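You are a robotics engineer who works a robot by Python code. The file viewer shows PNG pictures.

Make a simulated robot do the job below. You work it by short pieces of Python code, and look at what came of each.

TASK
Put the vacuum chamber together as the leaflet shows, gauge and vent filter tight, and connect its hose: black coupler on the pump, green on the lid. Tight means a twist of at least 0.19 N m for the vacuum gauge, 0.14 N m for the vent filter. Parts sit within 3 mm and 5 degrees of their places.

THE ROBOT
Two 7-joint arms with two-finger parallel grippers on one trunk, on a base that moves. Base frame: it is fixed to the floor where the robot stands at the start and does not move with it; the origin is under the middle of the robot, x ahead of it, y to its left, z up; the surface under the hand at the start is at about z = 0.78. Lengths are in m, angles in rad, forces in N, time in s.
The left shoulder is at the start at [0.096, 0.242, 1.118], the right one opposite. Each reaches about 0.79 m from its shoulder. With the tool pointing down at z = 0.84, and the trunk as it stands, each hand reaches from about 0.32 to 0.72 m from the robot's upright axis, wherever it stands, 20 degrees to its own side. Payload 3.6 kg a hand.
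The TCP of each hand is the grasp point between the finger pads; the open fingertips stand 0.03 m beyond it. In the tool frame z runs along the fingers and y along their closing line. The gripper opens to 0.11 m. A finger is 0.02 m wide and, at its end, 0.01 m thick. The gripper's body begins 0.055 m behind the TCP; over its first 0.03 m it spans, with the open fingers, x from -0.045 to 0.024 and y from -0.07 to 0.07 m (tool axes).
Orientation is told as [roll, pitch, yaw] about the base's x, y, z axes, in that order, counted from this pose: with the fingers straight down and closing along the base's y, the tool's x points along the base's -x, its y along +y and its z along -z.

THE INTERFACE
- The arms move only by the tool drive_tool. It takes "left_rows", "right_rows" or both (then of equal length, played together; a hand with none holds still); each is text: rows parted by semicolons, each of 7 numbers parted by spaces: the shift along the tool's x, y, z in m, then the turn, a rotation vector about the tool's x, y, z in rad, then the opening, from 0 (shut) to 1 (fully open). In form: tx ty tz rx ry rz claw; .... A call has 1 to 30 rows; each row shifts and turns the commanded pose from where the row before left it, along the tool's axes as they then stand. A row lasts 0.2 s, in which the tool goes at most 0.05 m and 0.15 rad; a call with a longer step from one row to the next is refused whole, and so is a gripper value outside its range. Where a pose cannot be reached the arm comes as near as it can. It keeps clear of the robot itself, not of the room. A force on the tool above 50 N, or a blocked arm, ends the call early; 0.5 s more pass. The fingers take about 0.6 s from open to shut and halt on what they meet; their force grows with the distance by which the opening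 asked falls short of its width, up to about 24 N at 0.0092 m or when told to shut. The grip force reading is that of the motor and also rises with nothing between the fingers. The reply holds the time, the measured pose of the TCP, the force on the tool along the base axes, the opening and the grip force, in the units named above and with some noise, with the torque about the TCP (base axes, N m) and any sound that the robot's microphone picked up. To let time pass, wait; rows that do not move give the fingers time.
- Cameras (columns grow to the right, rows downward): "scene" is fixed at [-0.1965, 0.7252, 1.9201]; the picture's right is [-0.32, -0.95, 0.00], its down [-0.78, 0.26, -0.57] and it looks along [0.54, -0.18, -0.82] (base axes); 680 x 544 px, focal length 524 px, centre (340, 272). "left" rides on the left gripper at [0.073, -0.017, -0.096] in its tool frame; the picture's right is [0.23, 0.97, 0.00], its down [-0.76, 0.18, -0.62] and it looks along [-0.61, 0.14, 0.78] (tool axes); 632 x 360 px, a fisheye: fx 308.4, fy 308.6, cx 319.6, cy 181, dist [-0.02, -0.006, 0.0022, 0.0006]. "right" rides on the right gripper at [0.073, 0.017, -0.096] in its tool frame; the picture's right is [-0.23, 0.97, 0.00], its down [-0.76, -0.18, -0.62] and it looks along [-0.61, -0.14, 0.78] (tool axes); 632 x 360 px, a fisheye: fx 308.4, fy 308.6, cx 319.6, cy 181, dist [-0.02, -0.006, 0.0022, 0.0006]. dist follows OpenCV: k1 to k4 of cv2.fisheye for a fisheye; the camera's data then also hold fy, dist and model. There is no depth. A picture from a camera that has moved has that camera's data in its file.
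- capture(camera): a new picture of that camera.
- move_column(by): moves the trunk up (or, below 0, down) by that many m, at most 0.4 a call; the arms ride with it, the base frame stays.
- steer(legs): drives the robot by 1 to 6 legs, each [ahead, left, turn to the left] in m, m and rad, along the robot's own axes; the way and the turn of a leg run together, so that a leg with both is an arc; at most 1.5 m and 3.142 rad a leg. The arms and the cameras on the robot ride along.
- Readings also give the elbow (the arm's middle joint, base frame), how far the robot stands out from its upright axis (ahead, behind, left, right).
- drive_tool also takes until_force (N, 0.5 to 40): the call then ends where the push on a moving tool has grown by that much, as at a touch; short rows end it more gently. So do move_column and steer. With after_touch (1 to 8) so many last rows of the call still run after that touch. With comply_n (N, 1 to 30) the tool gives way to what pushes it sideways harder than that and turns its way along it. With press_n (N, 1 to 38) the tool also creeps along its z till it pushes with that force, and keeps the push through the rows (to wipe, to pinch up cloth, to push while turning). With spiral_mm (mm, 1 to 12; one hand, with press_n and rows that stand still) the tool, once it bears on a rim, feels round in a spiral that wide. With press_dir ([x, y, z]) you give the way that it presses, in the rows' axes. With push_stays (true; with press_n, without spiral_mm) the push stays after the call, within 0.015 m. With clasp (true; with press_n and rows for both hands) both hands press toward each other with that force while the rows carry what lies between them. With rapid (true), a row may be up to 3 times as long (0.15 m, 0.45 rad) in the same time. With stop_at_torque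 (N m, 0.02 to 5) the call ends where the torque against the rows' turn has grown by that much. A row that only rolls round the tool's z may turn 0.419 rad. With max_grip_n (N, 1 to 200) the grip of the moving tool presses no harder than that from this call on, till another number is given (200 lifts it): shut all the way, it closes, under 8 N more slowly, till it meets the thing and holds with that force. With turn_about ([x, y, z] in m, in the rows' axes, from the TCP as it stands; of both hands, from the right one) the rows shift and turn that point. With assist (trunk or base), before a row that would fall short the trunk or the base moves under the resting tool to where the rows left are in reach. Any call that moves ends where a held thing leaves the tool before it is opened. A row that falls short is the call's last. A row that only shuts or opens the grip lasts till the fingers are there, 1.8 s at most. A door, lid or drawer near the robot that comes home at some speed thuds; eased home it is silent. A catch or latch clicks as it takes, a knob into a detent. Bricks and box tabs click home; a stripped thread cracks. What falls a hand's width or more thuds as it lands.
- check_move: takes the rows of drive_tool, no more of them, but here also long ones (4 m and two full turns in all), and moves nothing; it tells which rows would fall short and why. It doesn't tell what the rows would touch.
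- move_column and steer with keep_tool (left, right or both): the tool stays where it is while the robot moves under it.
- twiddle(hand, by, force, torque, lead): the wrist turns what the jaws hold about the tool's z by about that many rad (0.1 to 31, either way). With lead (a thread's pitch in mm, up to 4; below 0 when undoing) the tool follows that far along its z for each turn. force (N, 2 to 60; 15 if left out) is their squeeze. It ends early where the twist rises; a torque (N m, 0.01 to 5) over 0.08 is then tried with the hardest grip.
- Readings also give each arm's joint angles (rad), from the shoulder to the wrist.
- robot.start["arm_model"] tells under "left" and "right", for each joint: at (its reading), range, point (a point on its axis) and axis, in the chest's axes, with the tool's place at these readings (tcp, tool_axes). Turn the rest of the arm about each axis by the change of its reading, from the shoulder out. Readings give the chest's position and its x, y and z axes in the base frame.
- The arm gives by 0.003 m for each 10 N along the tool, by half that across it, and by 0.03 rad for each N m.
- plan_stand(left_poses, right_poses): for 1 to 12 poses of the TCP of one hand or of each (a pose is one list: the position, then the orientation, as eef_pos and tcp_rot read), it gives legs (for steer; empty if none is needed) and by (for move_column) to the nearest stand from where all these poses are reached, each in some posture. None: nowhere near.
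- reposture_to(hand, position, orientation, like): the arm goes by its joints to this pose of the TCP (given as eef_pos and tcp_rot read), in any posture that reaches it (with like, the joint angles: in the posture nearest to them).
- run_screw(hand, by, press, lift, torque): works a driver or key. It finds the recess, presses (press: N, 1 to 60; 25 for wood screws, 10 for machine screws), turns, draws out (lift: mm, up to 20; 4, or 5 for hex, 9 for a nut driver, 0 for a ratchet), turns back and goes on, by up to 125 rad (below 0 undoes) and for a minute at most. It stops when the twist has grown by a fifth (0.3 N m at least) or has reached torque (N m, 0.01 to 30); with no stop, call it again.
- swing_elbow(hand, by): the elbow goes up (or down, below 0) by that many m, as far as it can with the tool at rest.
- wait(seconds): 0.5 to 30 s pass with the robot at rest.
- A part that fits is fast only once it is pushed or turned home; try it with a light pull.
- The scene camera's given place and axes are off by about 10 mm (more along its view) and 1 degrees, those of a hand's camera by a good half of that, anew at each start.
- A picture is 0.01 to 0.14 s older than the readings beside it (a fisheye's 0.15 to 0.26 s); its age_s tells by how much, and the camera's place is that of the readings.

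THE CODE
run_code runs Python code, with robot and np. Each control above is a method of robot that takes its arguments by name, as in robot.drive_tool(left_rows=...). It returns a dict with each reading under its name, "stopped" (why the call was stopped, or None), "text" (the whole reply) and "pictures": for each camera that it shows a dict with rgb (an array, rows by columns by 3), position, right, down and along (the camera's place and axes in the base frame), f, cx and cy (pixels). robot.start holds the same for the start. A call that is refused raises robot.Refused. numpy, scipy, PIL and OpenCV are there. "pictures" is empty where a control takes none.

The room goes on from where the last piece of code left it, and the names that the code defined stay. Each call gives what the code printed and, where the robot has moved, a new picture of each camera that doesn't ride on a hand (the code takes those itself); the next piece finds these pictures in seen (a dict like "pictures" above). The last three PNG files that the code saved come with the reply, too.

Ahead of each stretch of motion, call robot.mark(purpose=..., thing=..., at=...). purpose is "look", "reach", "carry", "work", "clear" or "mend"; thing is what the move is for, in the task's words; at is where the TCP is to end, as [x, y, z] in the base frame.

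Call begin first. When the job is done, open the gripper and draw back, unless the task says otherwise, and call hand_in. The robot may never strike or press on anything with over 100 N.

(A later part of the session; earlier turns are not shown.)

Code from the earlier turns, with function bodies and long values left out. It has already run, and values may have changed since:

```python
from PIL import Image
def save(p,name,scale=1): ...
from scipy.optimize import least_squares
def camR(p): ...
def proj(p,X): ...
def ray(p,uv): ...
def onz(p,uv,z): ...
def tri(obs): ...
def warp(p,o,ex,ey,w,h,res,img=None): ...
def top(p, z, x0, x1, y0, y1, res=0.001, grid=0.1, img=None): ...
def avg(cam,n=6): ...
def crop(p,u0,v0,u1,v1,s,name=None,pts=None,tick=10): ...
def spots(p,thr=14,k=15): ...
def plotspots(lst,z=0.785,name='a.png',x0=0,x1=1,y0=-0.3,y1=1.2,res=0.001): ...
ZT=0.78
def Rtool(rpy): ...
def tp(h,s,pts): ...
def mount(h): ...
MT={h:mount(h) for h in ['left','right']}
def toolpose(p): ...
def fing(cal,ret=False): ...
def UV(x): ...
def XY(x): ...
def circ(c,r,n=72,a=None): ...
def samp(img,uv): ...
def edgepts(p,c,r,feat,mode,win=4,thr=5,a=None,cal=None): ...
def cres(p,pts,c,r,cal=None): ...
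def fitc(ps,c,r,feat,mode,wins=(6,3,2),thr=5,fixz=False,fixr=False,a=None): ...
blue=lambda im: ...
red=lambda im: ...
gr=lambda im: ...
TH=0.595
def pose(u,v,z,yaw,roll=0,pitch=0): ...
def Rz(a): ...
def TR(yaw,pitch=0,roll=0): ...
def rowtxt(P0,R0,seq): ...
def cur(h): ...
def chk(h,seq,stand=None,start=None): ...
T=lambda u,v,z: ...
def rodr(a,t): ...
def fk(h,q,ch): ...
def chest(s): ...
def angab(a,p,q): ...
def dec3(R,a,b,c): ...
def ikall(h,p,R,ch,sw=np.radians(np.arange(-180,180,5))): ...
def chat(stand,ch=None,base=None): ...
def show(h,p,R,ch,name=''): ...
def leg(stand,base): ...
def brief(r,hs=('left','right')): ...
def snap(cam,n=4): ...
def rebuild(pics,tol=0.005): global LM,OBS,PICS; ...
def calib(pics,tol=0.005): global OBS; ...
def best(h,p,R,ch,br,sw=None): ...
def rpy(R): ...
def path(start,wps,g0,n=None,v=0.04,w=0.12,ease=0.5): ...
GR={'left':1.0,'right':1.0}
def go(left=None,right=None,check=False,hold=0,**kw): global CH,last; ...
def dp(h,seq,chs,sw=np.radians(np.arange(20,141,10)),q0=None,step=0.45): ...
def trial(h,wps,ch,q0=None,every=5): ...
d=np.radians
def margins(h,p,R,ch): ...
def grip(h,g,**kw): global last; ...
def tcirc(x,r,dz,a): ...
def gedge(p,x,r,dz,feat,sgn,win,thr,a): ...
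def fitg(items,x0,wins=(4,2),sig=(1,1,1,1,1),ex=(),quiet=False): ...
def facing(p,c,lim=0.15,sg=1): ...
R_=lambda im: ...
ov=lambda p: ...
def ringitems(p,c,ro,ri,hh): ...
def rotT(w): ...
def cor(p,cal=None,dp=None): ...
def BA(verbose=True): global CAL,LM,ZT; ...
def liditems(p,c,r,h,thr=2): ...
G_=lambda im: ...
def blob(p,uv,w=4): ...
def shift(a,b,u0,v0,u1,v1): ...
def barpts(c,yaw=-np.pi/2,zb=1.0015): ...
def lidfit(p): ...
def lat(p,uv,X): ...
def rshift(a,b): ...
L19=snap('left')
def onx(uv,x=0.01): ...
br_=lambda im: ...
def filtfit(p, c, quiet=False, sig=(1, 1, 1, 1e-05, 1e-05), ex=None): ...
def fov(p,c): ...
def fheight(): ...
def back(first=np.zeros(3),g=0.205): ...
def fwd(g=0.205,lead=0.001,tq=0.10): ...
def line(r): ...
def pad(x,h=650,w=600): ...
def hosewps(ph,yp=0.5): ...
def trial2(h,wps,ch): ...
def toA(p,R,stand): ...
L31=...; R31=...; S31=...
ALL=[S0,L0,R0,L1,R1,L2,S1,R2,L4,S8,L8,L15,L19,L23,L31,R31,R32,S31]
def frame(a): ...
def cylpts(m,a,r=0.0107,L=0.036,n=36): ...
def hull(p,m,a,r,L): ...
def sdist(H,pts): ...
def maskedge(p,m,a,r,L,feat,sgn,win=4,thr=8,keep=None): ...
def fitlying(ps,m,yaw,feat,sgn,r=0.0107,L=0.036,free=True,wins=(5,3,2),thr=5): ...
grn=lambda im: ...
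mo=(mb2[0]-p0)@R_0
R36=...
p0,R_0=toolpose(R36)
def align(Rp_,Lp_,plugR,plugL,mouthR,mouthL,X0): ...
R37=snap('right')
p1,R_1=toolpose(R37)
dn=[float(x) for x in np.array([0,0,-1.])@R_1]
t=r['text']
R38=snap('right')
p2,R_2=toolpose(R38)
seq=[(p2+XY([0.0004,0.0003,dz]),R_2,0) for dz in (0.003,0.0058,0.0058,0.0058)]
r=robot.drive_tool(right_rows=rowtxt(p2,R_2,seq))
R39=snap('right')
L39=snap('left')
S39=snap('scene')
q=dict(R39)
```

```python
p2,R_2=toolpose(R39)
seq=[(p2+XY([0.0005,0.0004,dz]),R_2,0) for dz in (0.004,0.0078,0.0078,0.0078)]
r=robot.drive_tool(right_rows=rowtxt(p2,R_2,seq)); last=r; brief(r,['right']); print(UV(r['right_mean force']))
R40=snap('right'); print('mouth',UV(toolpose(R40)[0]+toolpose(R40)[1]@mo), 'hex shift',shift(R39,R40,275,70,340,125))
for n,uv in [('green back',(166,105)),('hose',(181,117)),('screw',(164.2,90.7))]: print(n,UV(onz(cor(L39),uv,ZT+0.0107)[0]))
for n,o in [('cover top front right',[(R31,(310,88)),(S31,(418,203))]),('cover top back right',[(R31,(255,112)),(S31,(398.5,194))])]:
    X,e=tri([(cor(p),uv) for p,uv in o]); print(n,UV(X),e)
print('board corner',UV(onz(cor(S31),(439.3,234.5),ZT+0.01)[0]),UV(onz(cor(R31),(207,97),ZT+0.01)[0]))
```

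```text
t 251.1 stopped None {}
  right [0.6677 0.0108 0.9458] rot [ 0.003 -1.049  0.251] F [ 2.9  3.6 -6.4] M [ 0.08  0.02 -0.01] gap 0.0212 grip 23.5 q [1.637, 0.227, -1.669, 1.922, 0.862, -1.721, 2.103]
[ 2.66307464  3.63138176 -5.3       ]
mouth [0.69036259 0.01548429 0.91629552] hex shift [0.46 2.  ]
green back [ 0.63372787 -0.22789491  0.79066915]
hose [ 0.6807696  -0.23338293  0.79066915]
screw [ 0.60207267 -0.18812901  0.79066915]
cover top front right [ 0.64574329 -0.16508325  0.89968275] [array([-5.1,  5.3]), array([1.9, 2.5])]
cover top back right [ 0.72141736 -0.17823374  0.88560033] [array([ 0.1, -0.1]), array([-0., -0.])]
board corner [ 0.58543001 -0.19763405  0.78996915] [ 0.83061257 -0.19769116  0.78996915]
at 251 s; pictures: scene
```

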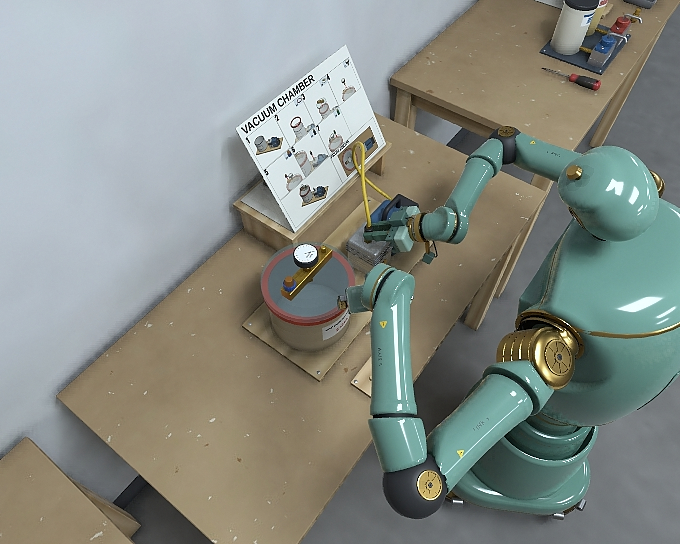

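```python
mc=cor(MT['left'])
for uv in [(111,224),(78,289),(518,283),(538,337)]: print(np.round(onx(uv,0.024),4), np.round(onz(mc,uv,-0.055)[0],4))
p0,R_0=cur('right')
robot.mark(purpose='clear',thing='black coupler',at=[float(x) for x in p0-0.06*R_0[:,2]])
wp=[(p0-0.05*R_0[:,2],R_0,0.4),(T(0.585,-0.10,1.0),TR(0.15,-d(38)),0.4),(T(0.595,-0.235,0.935),TR(0,0),0.4)]
go(right=wp,check=True)
r=grip('right',0.36)
robot.mark(purpose='reach',thing='green coupler of the hose',at=[float(x) for x in T(0.62,-0.227,0.812)])
r=go(right=wp,v=0.035,w=0.12,ease=0.7,hold=1)
if r:
    S41=snap('scene'); R41=snap('right'); L41=snap('left'); print(UV(r['right_elbow']))
    crop(S41,320,100,520,290,6,'a.png',tick=20); save(R41,'b.png',2); crop(L41,60,40,320,260,5,'c.png',tick=20)
```

```text
[ 0.024  -0.0536 -0.0575] [ 0.0206 -0.0559 -0.055 ]
[ 0.024  -0.0535 -0.0752] [-0.0283 -0.0882 -0.055 ]
[ 0.024   0.053  -0.0572] [ 0.021   0.0571 -0.055 ]
[ 0.024   0.0529 -0.0755] [-0.0302  0.1275 -0.055 ]
12 rows: every row is in reach
t 252.1 stopped None {}
  right [0.6675 0.0098 0.9479] rot [ 1.000e-03 -1.048e+00  2.520e-01] F [ 0.2  0.2 -0.4] M [-0.01 -0.   -0.03] gap 0.0394 grip 0.1 q [1.635, 0.227, -1.669, 1.92, 0.86, -1.719, 2.101]
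t 255.3 stopped None {}
  right [ 0.5919 -0.2346  0.9372] rot [ 0.001 -0.001 -0.003] F [-0.1  0.6  0.3] M [ 0.02 -0.01 -0.02] gap 0.0444 grip 0.1 q [1.73, 0.81, -1.47, 1.955, 2.227, -2.011, 1.812]
   at [ 0.5921 -0.2339  0.9365] err mm [-2.9  1.1  1.5] rot err [-0.001  0.    -0.001]
[ 0.44667649 -0.48453397  1.1081    ]
at 255 s; pictures: scene, a.png, b.png, c.png
```

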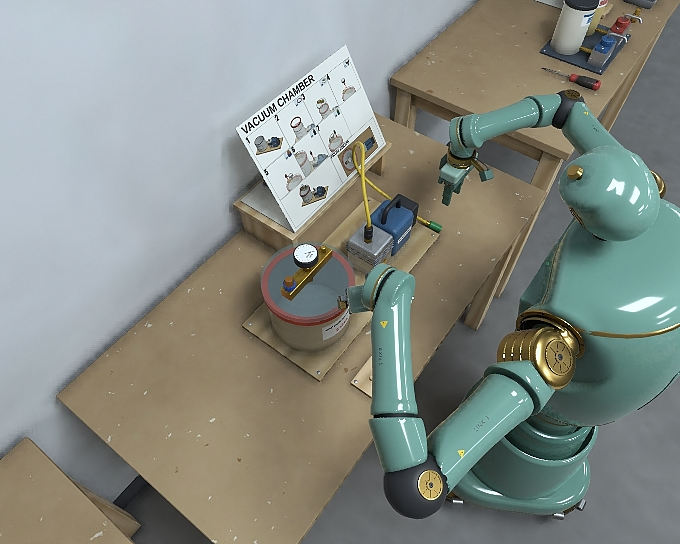

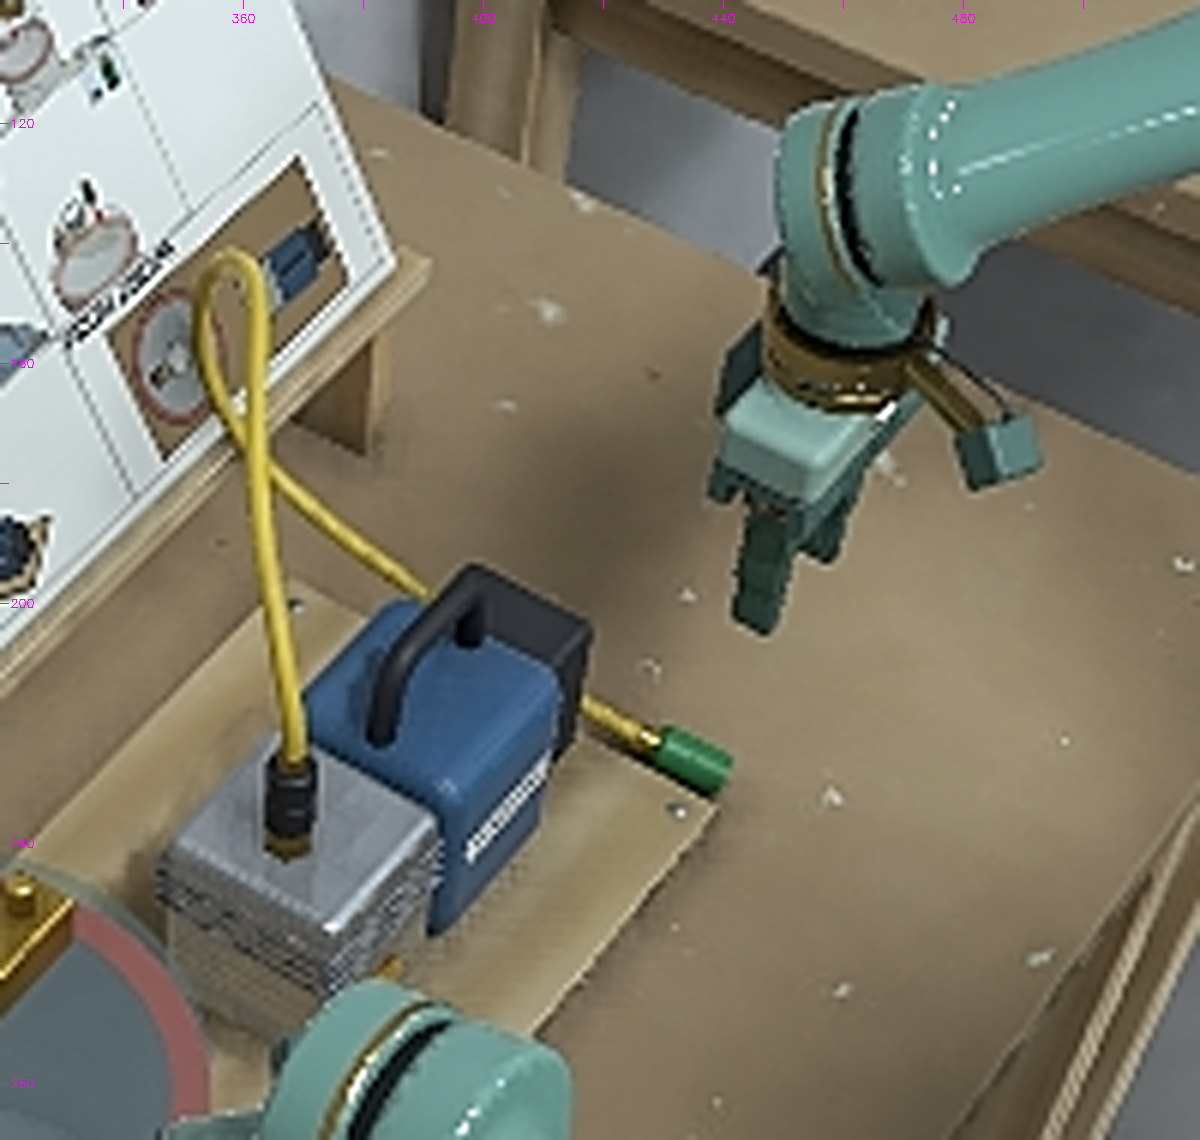

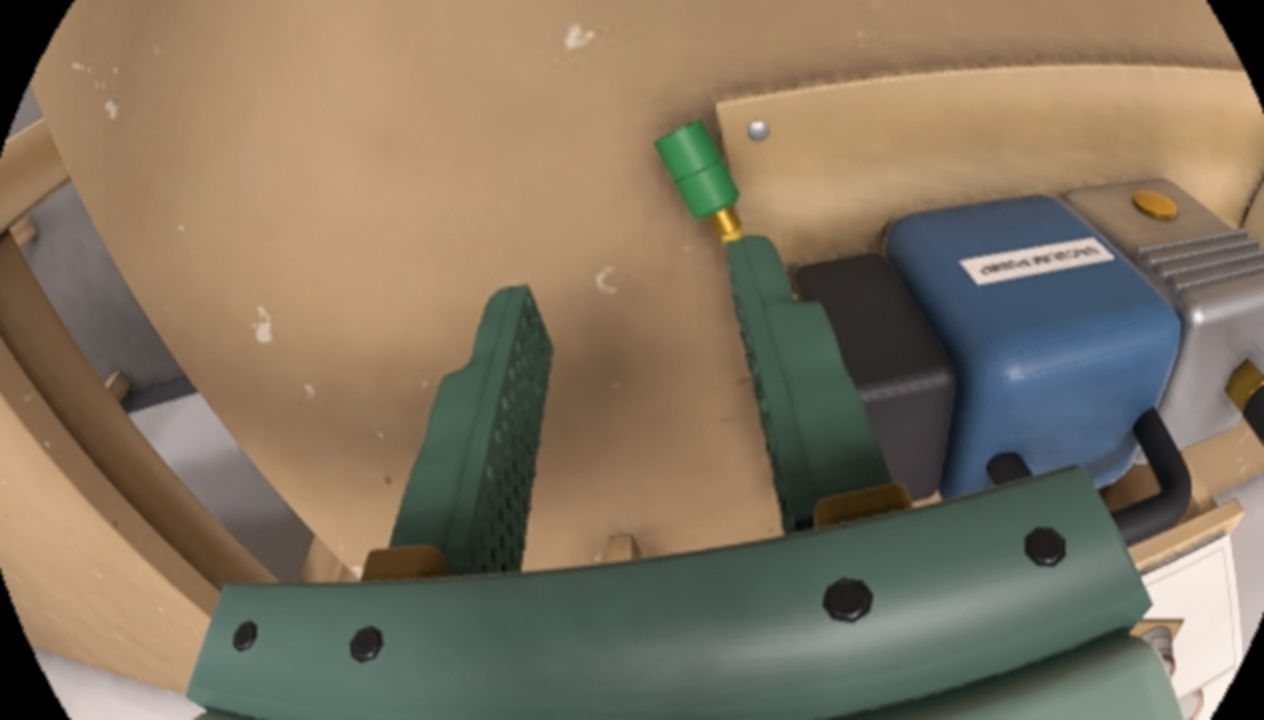

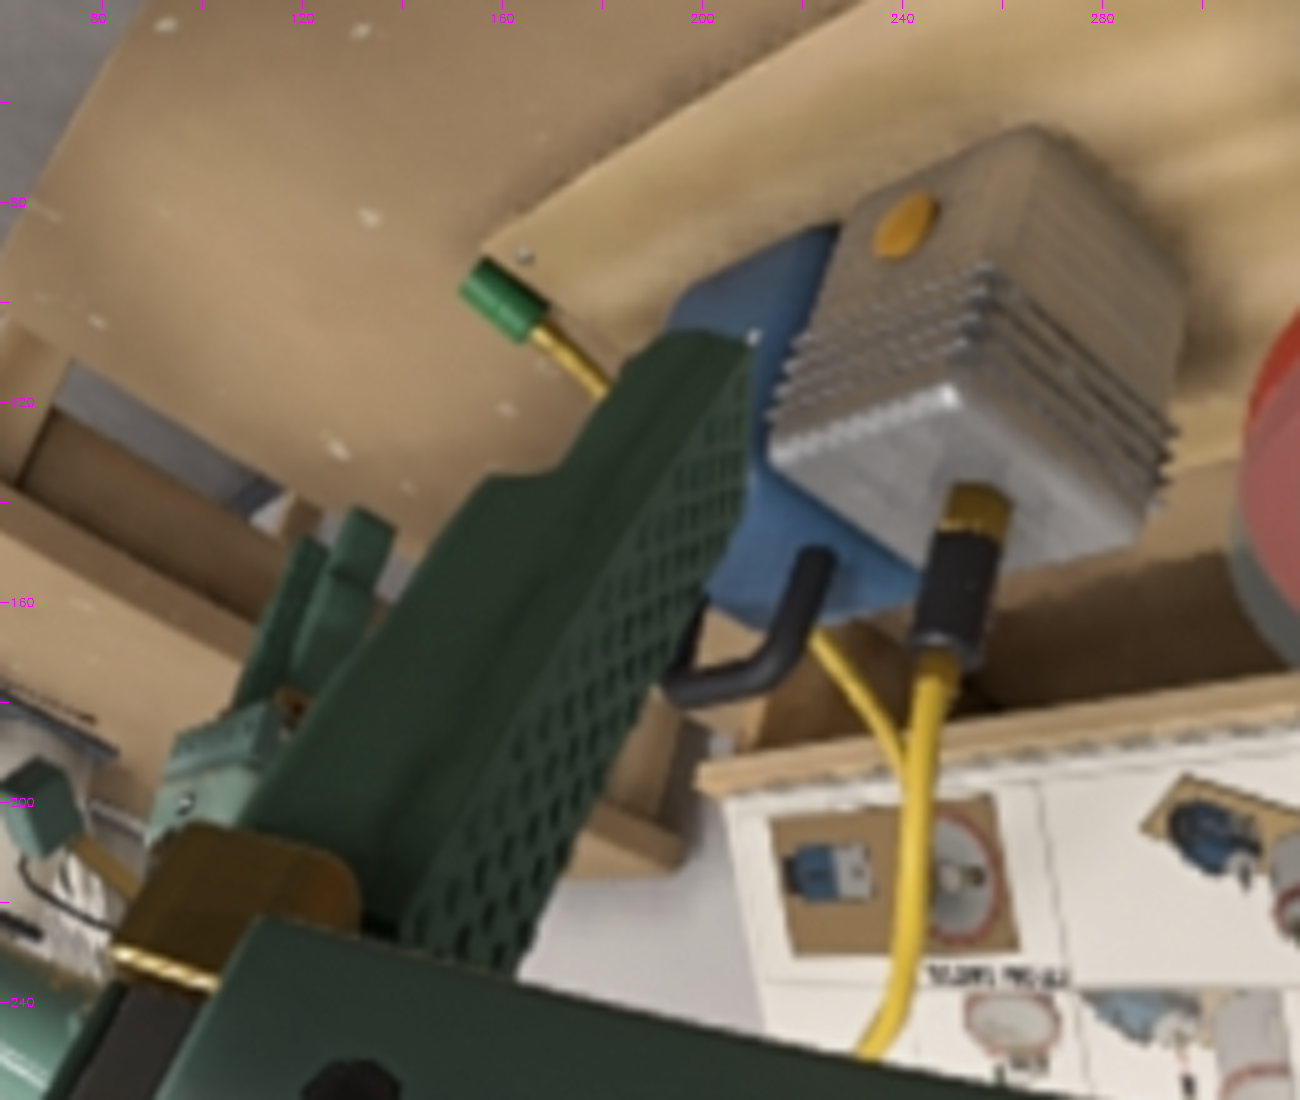

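```python
R41['k']=25;L41['k']=21
ALL=ALL+[R41,L41]; r=calib(ALL,0.005)
def axis(yaw,el): return XY([-np.cos(yaw)*np.cos(el),-np.sin(yaw)*np.cos(el),-np.sin(el)])
def fit3(ps,m,yaw,el,feat=grn,sgn=-1,wins=(5,3,2),thr=5,keeps=None):
    x=np.r_[UV(m),yaw,el]; mk=lambda x:(XY(x[:3]),axis(x[3],x[4]),0.0107,0.0350)
    for w in wins:
        E=[maskedge(p,*mk(x),feat,sgn,w,thr,keep=None if keeps is None else keeps[i]) for i,p in enumerate(ps)]
        x=least_squares(lambda y:np.concatenate([sdist(hull(p,*mk(y)),e) for p,e in zip(ps,E) if len(e)]),x,loss='cauchy',f_scale=0.5,x_scale=[1e-3,1e-3,1e-3,1e-2,1e-2]).x
    print('mouth u,v,z,yaw,el',np.round(x,4),[(len(e),round(float(np.median(abs(sdist(hull(p,*mk(x)),e)))),2)) for p,e in zip(ps,E) if len(e)])
    return x,mk(x)
m0,e=tri([(cor(R41),(339,66)),(cor(S41),(440,229.3)),(cor(L41),(154,94.5))]); print(UV(m0),e)
b0,e=tri([(cor(R41),(358.5,103)),(cor(S41),(430,223.5)),(cor(L41),(166.3,104.5))]); print(UV(b0),e)
dd=UV(b0-m0); xg,mg=fit3([R41,S41,L41],m0,np.arctan2(dd[1],dd[0]),np.arctan2(dd[2],np.hypot(*dd[:2])))
for n,o in [('board corner top',[(R41,(358,50.5)),(S41,(439.3,234))]),('cover top front right',[(S41,(418,204)),(R31,(309,104))]),('cover top front left',[(R41,(474,187)),(S41,(409.5,211))]),('cover top back right',[(R31,(256,113)),(S41,(398.5,193.7))])]:
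    X,e=tri([(cor(p),uv) for p,uv in o]); print(n,np.round(UV(X),4),e)
print('board edge',[np.round(UV(x),4) for x in onz(cor(R41),[(358,50.5),(366,85),(374,117)],ZT+0.01)])
a=crop(R41,310,35,410,135,7,tick=5,pts=hull(R41,*mg)[::2]);b=crop(S41,405,200,455,250,14,tick=5,pts=hull(S41,*mg)[::3]); Image.fromarray(np.hstack([a,b])).save('a.png')
crop(R31,190,0,400,190,6,'b.png')
```

```text
57 landmarks [39, 22, 13, 11, 21, 8, 27, 2, 6, 34, 10, 8, 10, 7, 12, 3, 6, 44, 7, 14]
scene [-11.4   0.8 -27.2  13.1   4.2   5. ] sd [1.1 1.3 1.  1.  0.8 0.6]
left [-0.9 -3.1 -1.6  0.7  3.4 -9.8] sd [0.2 0.5 0.6 0.8 0.7 0.7]
right [ 0.4 -4.6  3.3 -3.7  4.2  8.8] sd [0.3 0.6 0.7 1.2 1.  0.9]
ZT 0.7801 0.0008 rms [0.05, 0.07, 0.08, 0.12, 0.1, 0.07, 0.05, 0.09, 0.05, 0.04, 0.09, 0.2, 0.11, 0.14, 0.14, 0.08, 0.03, 0.05, 0.05, 0.12] dp rms [0.6 0.5 0.6 1.  1.  1.2]
[ 0.59345132 -0.21525406  0.79195383] [array([ 0.3, -0.7]), array([ 0. , -0.4]), array([ 0.2, -0.3])]
[ 0.6245578  -0.20702264  0.8011687 ] [array([-0.4, -0.5]), array([-0.4,  0.1]), array([-0.3,  0.2])]
mouth u,v,z,yaw,el [ 0.593  -0.2159  0.791   0.259   0.2745] [(140, 0.22), (140, 0.39), (135, 0.31)]
board corner top [ 0.5852 -0.1984  0.791 ] [array([0.2, 0.6]), array([0.1, 0.1])]
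cover top front right [ 0.6481 -0.1573  0.9104] [array([0.1, 0.1]), array([-0.2,  0.2])]
cover top front left [ 0.6615 -0.1424  0.8851] [array([-0.4,  2.4]), array([0.2, 0.6])]
cover top back right [ 0.7206 -0.1774  0.8876] [array([-0.1,  0.1]), array([0. , 0.1])]
board edge [array([ 0.585 , -0.1984,  0.7901]), array([ 0.6155, -0.1974,  0.7901]), array([ 0.6464, -0.1954,  0.7901])]
at 255 s; pictures: a.png, b.png
```

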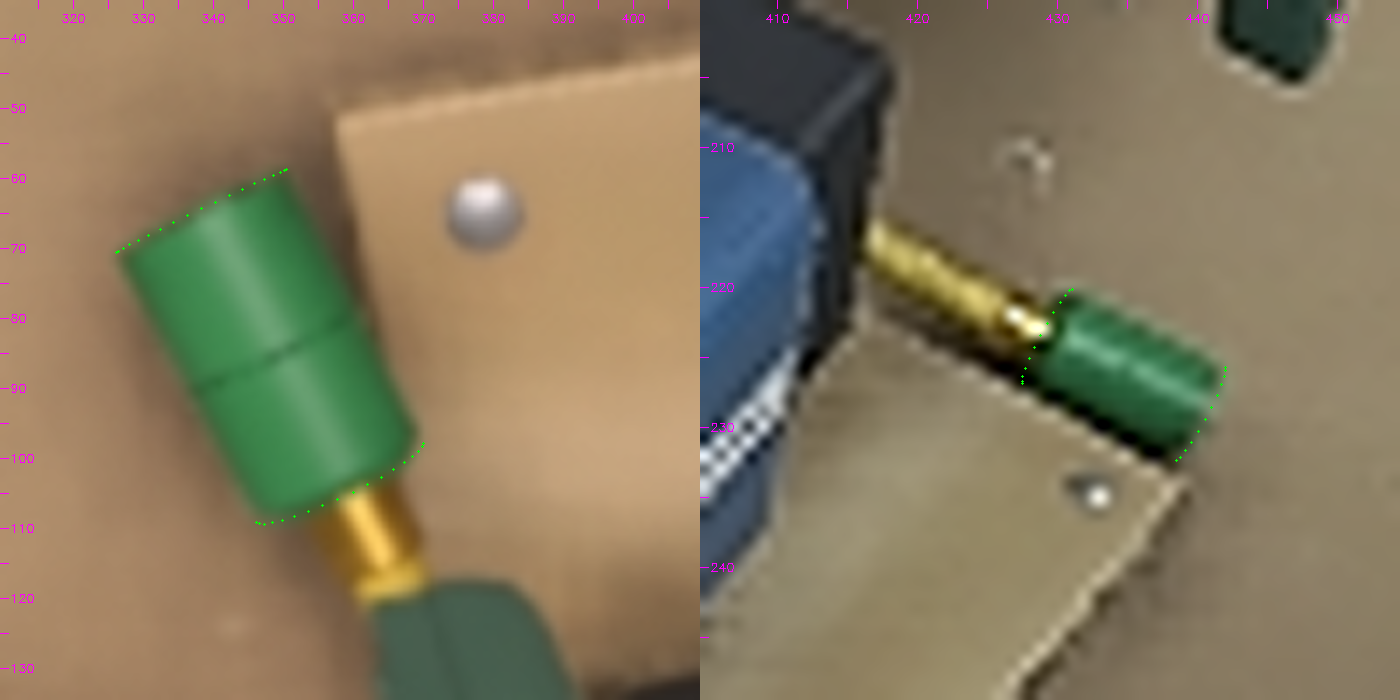

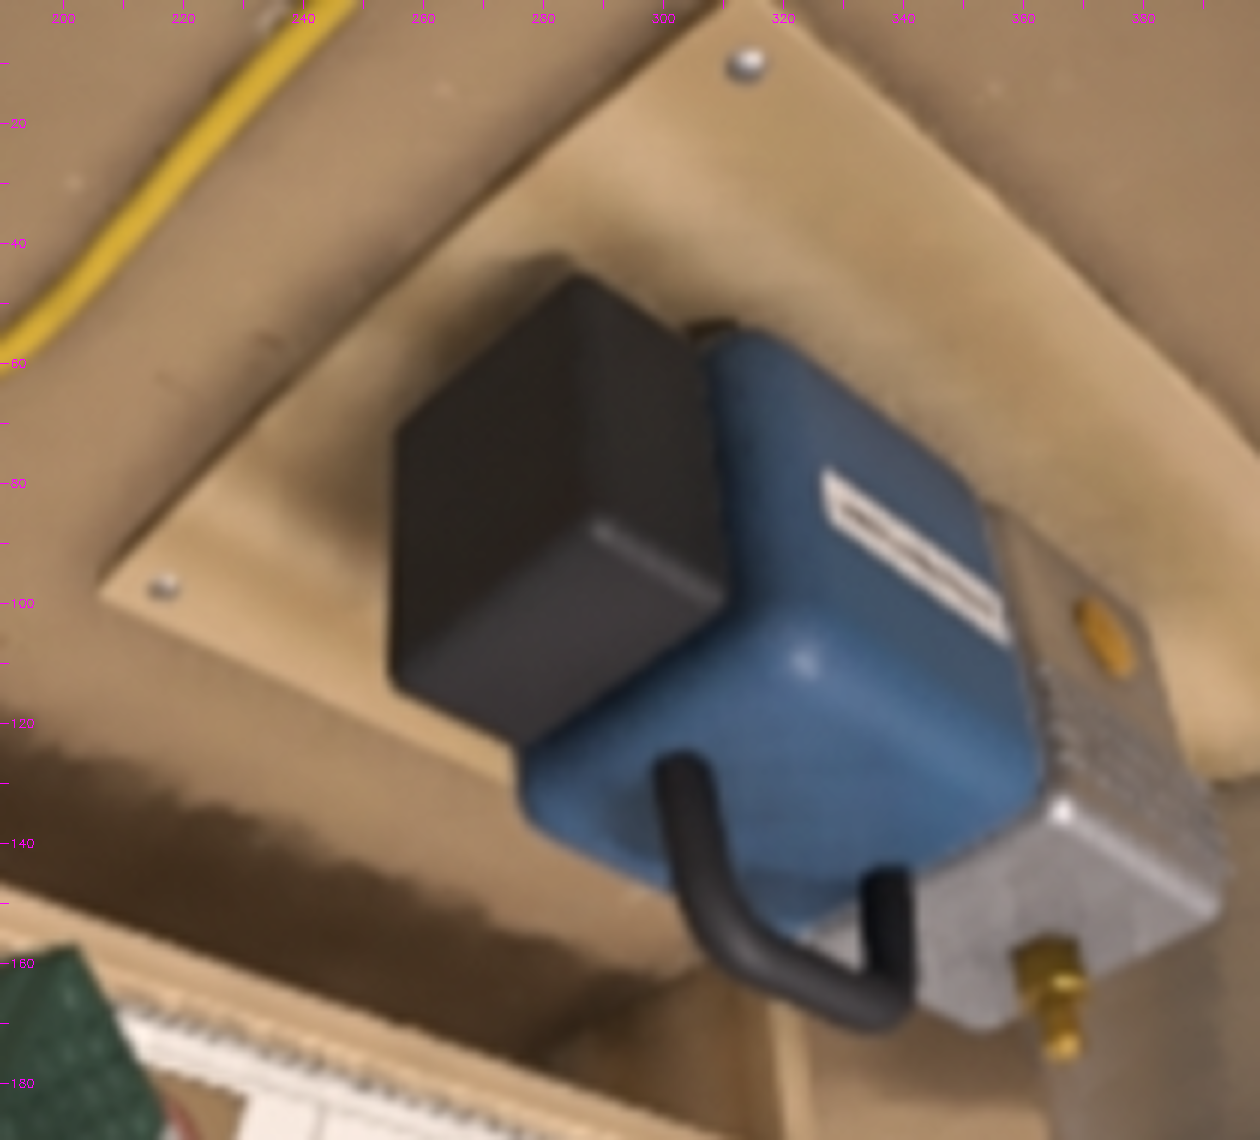

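```python
def grasp(m,a,gam,roll,s,depth,tip=0.0295):
    y0=np.cross(a,[0,0,1.]); y0/=np.linalg.norm(y0)          # left
    if UV(y0)[1]<0: y0=-y0
    n0=np.cross(a,y0); n0*=-np.sign(n0[2])                     # down
    y=np.cos(roll)*y0-np.sin(roll)*n0; n=np.cos(roll)*n0+np.sin(roll)*y0
    z=np.cos(gam)*a+np.sin(gam)*n; R=np.c_[np.cross(y,z),y,z]
    return m-a*s-(tip-depth)*z,R
def boxpts(x0,x1,y0,y1,z0,z1,n=9): return np.array(np.meshgrid(np.linspace(x0,x1,n),np.linspace(y0,y1,n),np.linspace(z0,z1,n))).reshape(3,-1).T
def hand(gap):
    h=gap/2
    return dict(fL=np.vstack([boxpts(-.01,.01,h,h+.01,0,.0295,5),boxpts(-.01,.01,h,h+.015,-.055,0,5)]),fR=np.vstack([boxpts(-.01,.01,-h-.01,-h,0,.0295,5),boxpts(-.01,.01,-h-.015,-h,-.055,0,5)]),
                body=boxpts(-.045,.024,-.056,.056,-.085,-.055,13),upper=boxpts(-.05,.045,-.062,.062,-.15,-.085,13),cam=boxpts(.055,.10,-.005,.04,-.125,-.08,5))
BOX=dict(table=[0.41,1.05,-0.52,0.735,0.7,0.7801],board=[0.585,0.832,-0.198,0.354,0.7,0.7905],cover=[0.655,0.725,-0.179,-0.138,0.81,0.889],motor=[0.643,0.737,-0.14,-0.045,0.79,0.907],handle=[0.68,0.70,-0.128,-0.052,0.9,0.952],head=[0.648,0.733,-0.045,0.04,0.79,0.9])
def clear(p,R,gap,boxes=BOX):
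    out={}
    for k,P_ in hand(gap).items():
        W=p+P_@R.T; c,s=np.cos(TH),np.sin(TH); W=np.c_[c*W[:,0]+s*W[:,1],-s*W[:,0]+c*W[:,1],W[:,2]]
        for b,B in boxes.items():
            D=np.maximum(np.array(B[0::2])-W,W-np.array(B[1::2])); dist=np.where(D.max(1)>0,np.linalg.norm(np.maximum(D,0),axis=1),D.max(1)).min()
            if dist<0.02: out[k+'-'+b]=round(dist*1000,1)
    return out
for gam,roll,dep in [(74,0,0.005),(74,12,0.007),(74,15,0.008),(78,12,0.007),(70,12,0.007)]:
    p,R=grasp(mg[0],mg[1],d(gam),d(roll),0.022,dep)
    print(gam,roll,dep,np.round(UV(p),4),np.round(UV(R[:,2]),2),'closed',clear(p,R,0.0212),'\n      open',clear(p,R,0.034))
```

```text
74 0 0.005 [ 0.6136 -0.2104  0.8215] [-0. -0. -1.] closed {'fL-table': np.float64(11.8), 'fL-board': np.float64(1.4), 'fR-table': np.float64(11.8), 'body-cover': np.float64(3.0), 'body-motor': np.float64(4.7), 'upper-cover': np.float64(17.2), 'upper-motor': np.float64(-0.8)} 
      open {'fL-table': np.float64(11.8), 'fL-board': np.float64(1.4), 'fR-table': np.float64(11.8), 'body-cover': np.float64(3.0), 'body-motor': np.float64(4.7), 'upper-cover': np.float64(17.2), 'upper-motor': np.float64(-0.8)}
74 12 0.007 [ 0.6149 -0.2147  0.819 ] [-0.06  0.19 -0.98] closed {'fL-table': np.float64(12.1), 'fL-board': np.float64(1.7), 'fR-table': np.float64(5.9), 'fR-board': np.float64(17.9), 'body-cover': np.float64(4.9), 'body-motor': np.float64(19.1), 'upper-motor': np.float64(19.3)} 
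      open {'fL-table': np.float64(13.4), 'fL-board': np.float64(3.0), 'fR-table': np.float64(4.6), 'body-cover': np.float64(4.9), 'body-motor': np.float64(19.1), 'upper-motor': np.float64(19.3)}
74 15 0.008 [ 0.6152 -0.2155  0.8178] [-0.08  0.24 -0.97] closed {'fL-table': np.float64(11.7), 'fL-board': np.float64(1.4), 'fR-table': np.float64(3.9), 'fR-board': np.float64(17.0), 'body-cover': np.float64(4.8)} 
      open {'fL-table': np.float64(13.3), 'fL-board': np.float64(2.9), 'fR-table': np.float64(2.4), 'body-cover': np.float64(4.8)}
78 12 0.007 [ 0.6134 -0.2152  0.819 ] [ 0.01  0.21 -0.98] closed {'fL-table': np.float64(11.5), 'fL-board': np.float64(1.9), 'fR-table': np.float64(5.2), 'fR-board': np.float64(17.9), 'body-cover': np.float64(10.4)} 
      open {'fL-table': np.float64(12.7), 'fL-board': np.float64(2.3), 'fR-table': np.float64(3.9), 'body-cover': np.float64(10.4)}
70 12 0.007 [ 0.6164 -0.2142  0.819 ] [-0.13  0.17 -0.98] closed {'fL-table': np.float64(11.5), 'fL-board': np.float64(1.1), 'fR-table': np.float64(5.2), 'fR-board': np.float64(17.9), 'body-cover': np.float64(-0.7), 'body-motor': np.float64(16.8), 'upper-cover': np.float64(16.5), 'upper-motor': np.float64(15.2)} 
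      open {'fL-table': np.float64(12.8), 'fL-board': np.float64(2.4), 'fR-table': np.float64(4.0), 'body-cover': np.float64(-0.7), 'body-motor': np.float64(16.8), 'upper-cover': np.float64(16.5), 'upper-motor': np.float64(15.2)}
at 255 s; pictures: none, as the robot has not moved
```

```python
GAM=d(77); pgr,Rgr=grasp(mg[0],mg[1],GAM,d(12),0.022,0.007); print(UV(pgr),clear(pgr,Rgr,0.034))
mo_g=(mg[0]-pgr)@Rgr; print(mo_g, mg[1]@Rgr)
lb,e=tri([(cor(S31),(322.9,246.7)),(cor(L31),(354.3,213.3)),(cor(R36),(536,183.5)),(cor(L19),(424.3,83.5))]); print('lid plug top',UV(lb),e)
Rl=TR(0.8,-GAM); hovg=lb+[0,0,0.014]-Rl@mo_g; print(UV(hovg))
carry=[(pgr+XY([-0.005,-0.012,0.035]),Rgr,0),(T(0.585,-0.245,0.95),TR(0.25,-d(35)),0),(T(0.575,-0.13,1.06),TR(0.4,-d(68)),0),(T(0.595,0.03,1.075),TR(0.65,-GAM),0),(hovg+XY([-0.02,-0.02,0.012]),Rl,0),(hovg,Rl,0)]
pre=pgr-0.035*Rgr[:,2]
go(right=[(pre,Rgr,0.33),(pgr,Rgr,0.31)]+carry+[(hovg-[0,0,0.04],Rl,0)],check=True,v=0.045,w=0.14,ease=0)
r=go(right=[(pre,Rgr,0.33)],v=0.025,ease=0.9,hold=1)
if r:
    R42=snap('right'); S42=snap('scene'); L42=snap('left'); save(R42,'a.png',2)
    xg2,mg2=fit3([R42,S42,L42],mg[0],xg[3],xg[4],wins=(6,3,2))
    p0,R_0=toolpose(R42); print('mouth in tool',(mg2[0]-p0)@R_0,'wanted',mo_g+[0,0,0.035])
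```

```text
[ 0.61375731 -0.21509829  0.81898421] {'fL-table': np.float64(12.9), 'fL-board': np.float64(2.5), 'fR-table': np.float64(4.1), 'body-cover': np.float64(9.1)}
[ 2.14361414e-02 -4.22666518e-17  2.74489232e-02] [ 9.74370065e-01 -3.92993012e-17  2.24951054e-01]
lid plug top [0.70963994 0.1718815  1.01578371] [array([-0.3, -0.1]), array([-1.2,  0.5]), array([-0.4, -1.1]), array([-1.2,  1.6])]
[0.69436581 0.15615467 1.05684511]
22 rows: right hand would fall short: row 11, 12, 13 (row 11: joint 4 at its end (1 is at the shoulder); short by 0.017 m and 0.052 rad; another posture of the arm reaches the last pose; with assist the robot looks for a place from which the rows are in reach)
t 256.8 stopped None {}
  right [ 0.6174 -0.2236  0.8525] rot [ 0.202 -0.054  0.31 ] F [ 0.2 -0.4 -0.3] M [-0.02  0.01  0.  ] gap 0.0371 grip 0.1 q [1.361, 0.801, -1.265, 1.815, 1.965, -1.77, 1.189]
   at [ 0.6166 -0.2224  0.853 ] err mm [ 2.5 -0.1 -0.2] rot err [ 0.001 -0.002  0.007]
mouth u,v,z,yaw,el [ 0.5933 -0.2148  0.7922  0.2732  0.3109] [(128, 0.19), (130, 0.39), (130, 0.68)]
mouth in tool [0.02310698 0.00217708 0.06132667] wanted [ 2.14361414e-02 -4.22666518e-17  6.24489232e-02]
at 257 s; pictures: scene, a.png
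```

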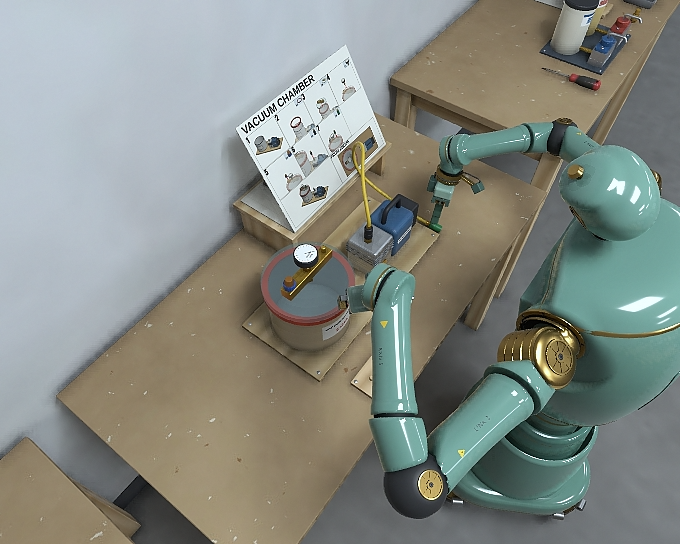

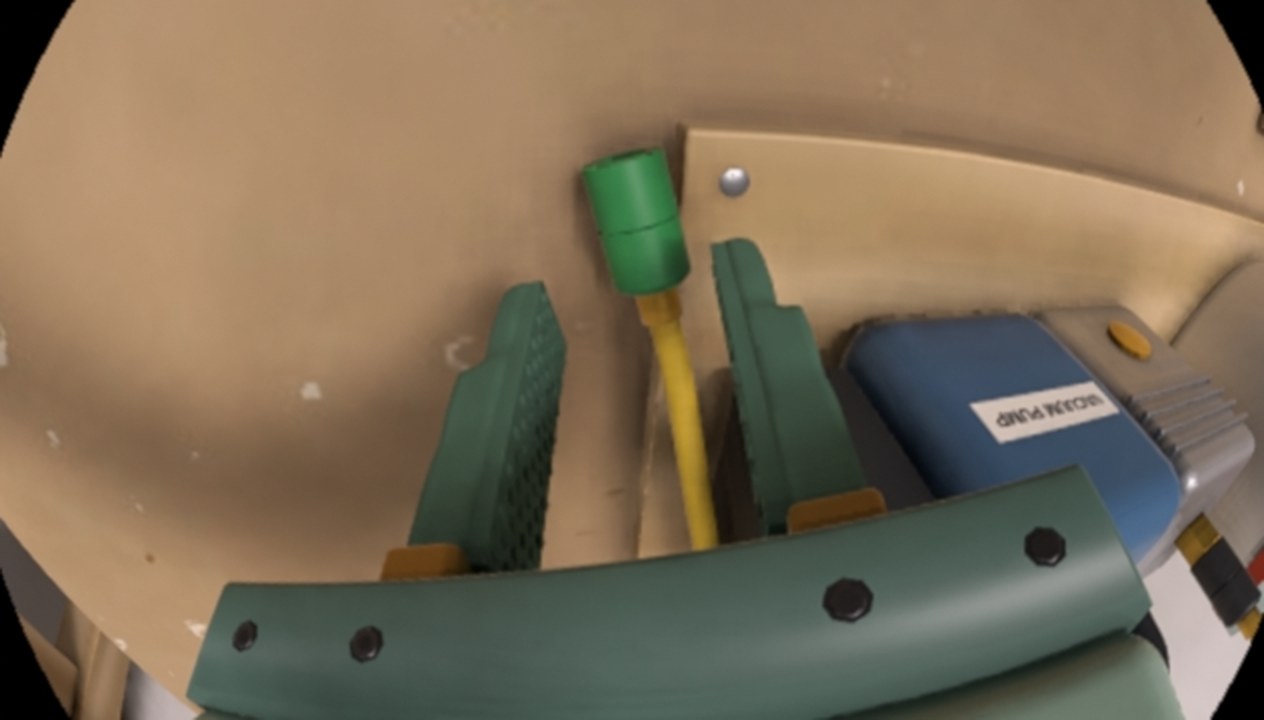

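```python
seq=[(p0+R_0@[0.0015,0.0018,dz],R_0,g) for dz,g in [(0.008,0.32),(0.016,0.31),(0.023,0.31),(0.028,0.31),(0.032,0.31),(0.0343,0.31),(0.0343,0.31)]]
r=robot.drive_tool(right_rows=rowtxt(p0,R_0,seq),until_force=4); last=r; GR['right']=0.31; brief(r,['right'])
R43=snap('right'); p1,R_1=toolpose(R43)
xg3,mg3=fit3([R43,S42,L42],mg2[0],xg2[3],xg2[4],wins=(6,3,2)); o3=(mg3[0]-p1)@R_1; print('mouth in tool',o3,'wanted',mo_g)
if not r['stopped'] and np.abs(o3-mo_g).max()<0.003:
    r=robot.drive_tool(right_rows='0 0 0 0 0 0 0; 0 0 0 0 0 0 0; 0 0 0 0 0 0 0'); GR['right']=0; last=r; brief(r,['right'])
R44=snap('right'); save(R44,'a.png',2)
```

```text
t 258.7 stopped None {}
  right [ 0.6143 -0.2145  0.8207] rot [ 0.202 -0.054  0.31 ] F [-0.5 -0.2 -0.1] M [ 0.02 -0.01  0.04] gap 0.0341 grip 0.1 q [1.297, 0.771, -1.278, 1.792, 1.876, -1.71, 1.162]
mouth u,v,z,yaw,el [ 0.5936 -0.2156  0.7928  0.2635  0.2319] [(115, 0.32), (129, 0.35), (137, 0.45)]
mouth in tool [ 0.0211705  -0.00017327  0.02793946] wanted [ 2.14361414e-02 -4.22666518e-17  2.74489232e-02]
t 259.7 stopped None {}
  right [ 0.6146 -0.2146  0.8206] rot [ 0.204 -0.052  0.308] F [ 0.3 -1.5  1.1] M [ 0.    0.04 -0.01] gap 0.0212 grip 24.0 q [1.297, 0.771, -1.278, 1.789, 1.878, -1.712, 1.161]
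at 260 s; pictures: scene, a.png
```

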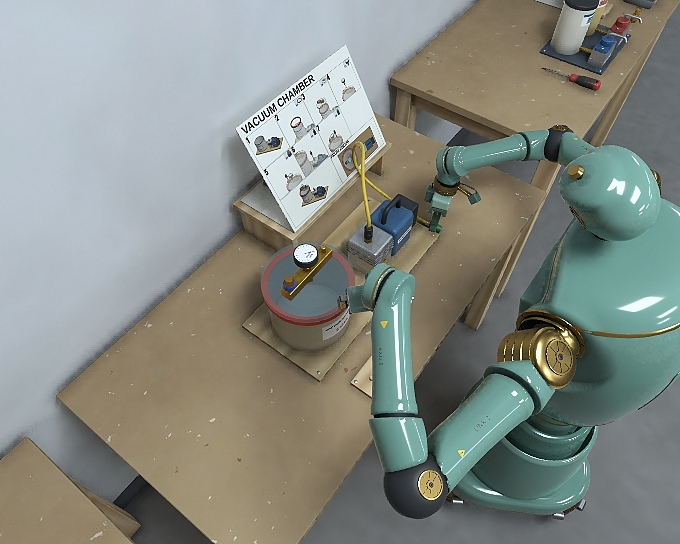

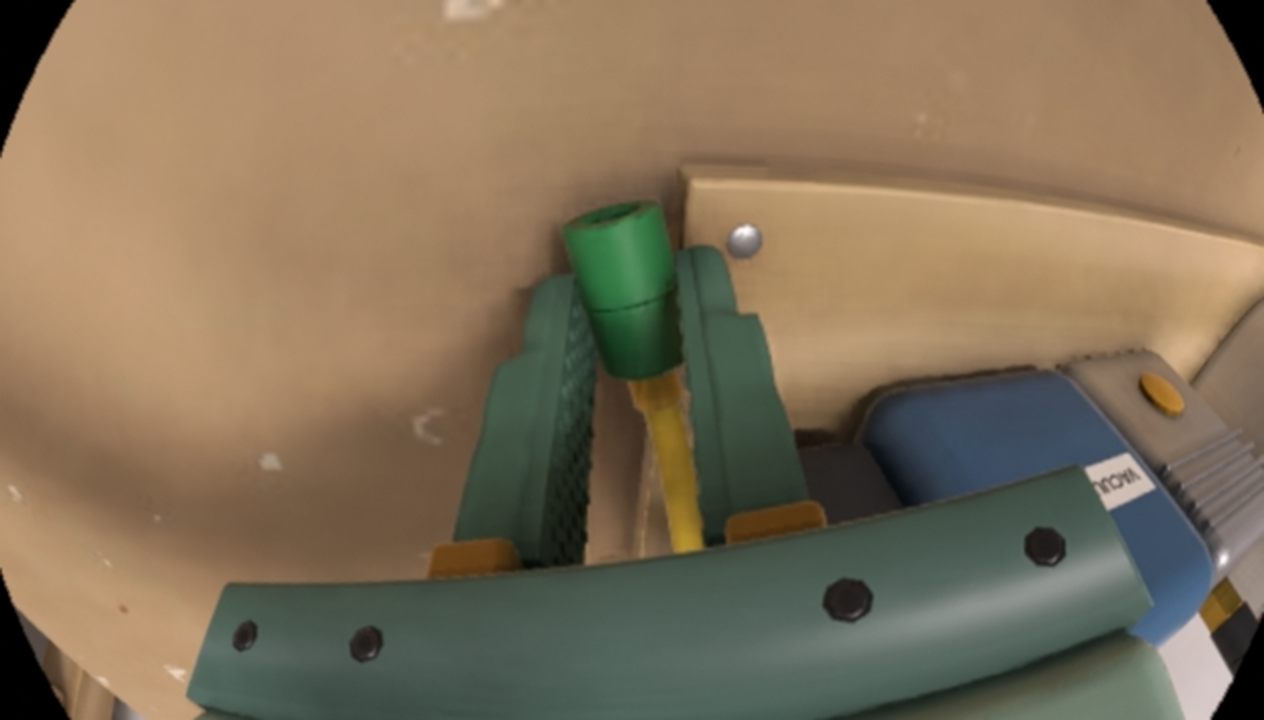

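```python
p0,R_0=toolpose(R44)
carry=[(p0+XY([-0.004,-0.012,0.035]),R_0,0),(T(0.61,-0.245,0.95),TR(0.25,-d(30)),0),(T(0.63,-0.13,1.05),TR(0.35,-d(58)),0),(T(0.615,0.02,1.075),TR(0.6,-d(74)),0),(hovg+XY([-0.02,-0.02,0.012]),Rl,0),(hovg,Rl,0)]
go(right=carry+[(hovg-[0,0,0.04],Rl,0)],check=True,v=0.04,w=0.14,ease=0)
for p,R,g in path((p0,R_0),carry[:3],0,v=0.03,w=0.11,ease=0.5):
    c=clear(p,R,0.0212)
    if c: print(np.round(UV(p),3),c)
robot.mark(purpose='carry',thing='green coupler onto the plug of the lid',at=[float(x) for x in hovg-[0,0,0.03]])
r=go(right=carry[:3],v=0.03,w=0.11,ease=0.5)
if r:
    S45=snap('scene'); L45=snap('left'); R45=snap('right',2); print(UV(r['right_elbow']))
    crop(S45,280,60,540,300,5,'a.png',tick=20); save(L45,'b.png',2); save(R45,'c.png',2)
```

```text
18 rows: every row is in reach
[ 0.612 -0.22   0.835] {'fL-board': np.float64(18.6), 'body-cover': np.float64(15.0)}
t 262.9 stopped None {}
  right [ 0.6311 -0.1306  1.0498] rot [ 0.007 -1.012  0.344] F [-0.7  0.   0.2] M [-0.04  0.01  0.  ] gap 0.0212 grip 24.1 q [1.513, 0.707, -1.152, 2.351, 1.206, -1.785, 1.695]
   at [ 0.6305 -0.1316  1.0501] err mm [ 0.5 -1.6  0.1] rot err [ 0.003  0.001 -0.001]
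[ 0.45784521 -0.45804134  1.0615    ]
at 263 s; pictures: scene, a.png, b.png, c.png
```

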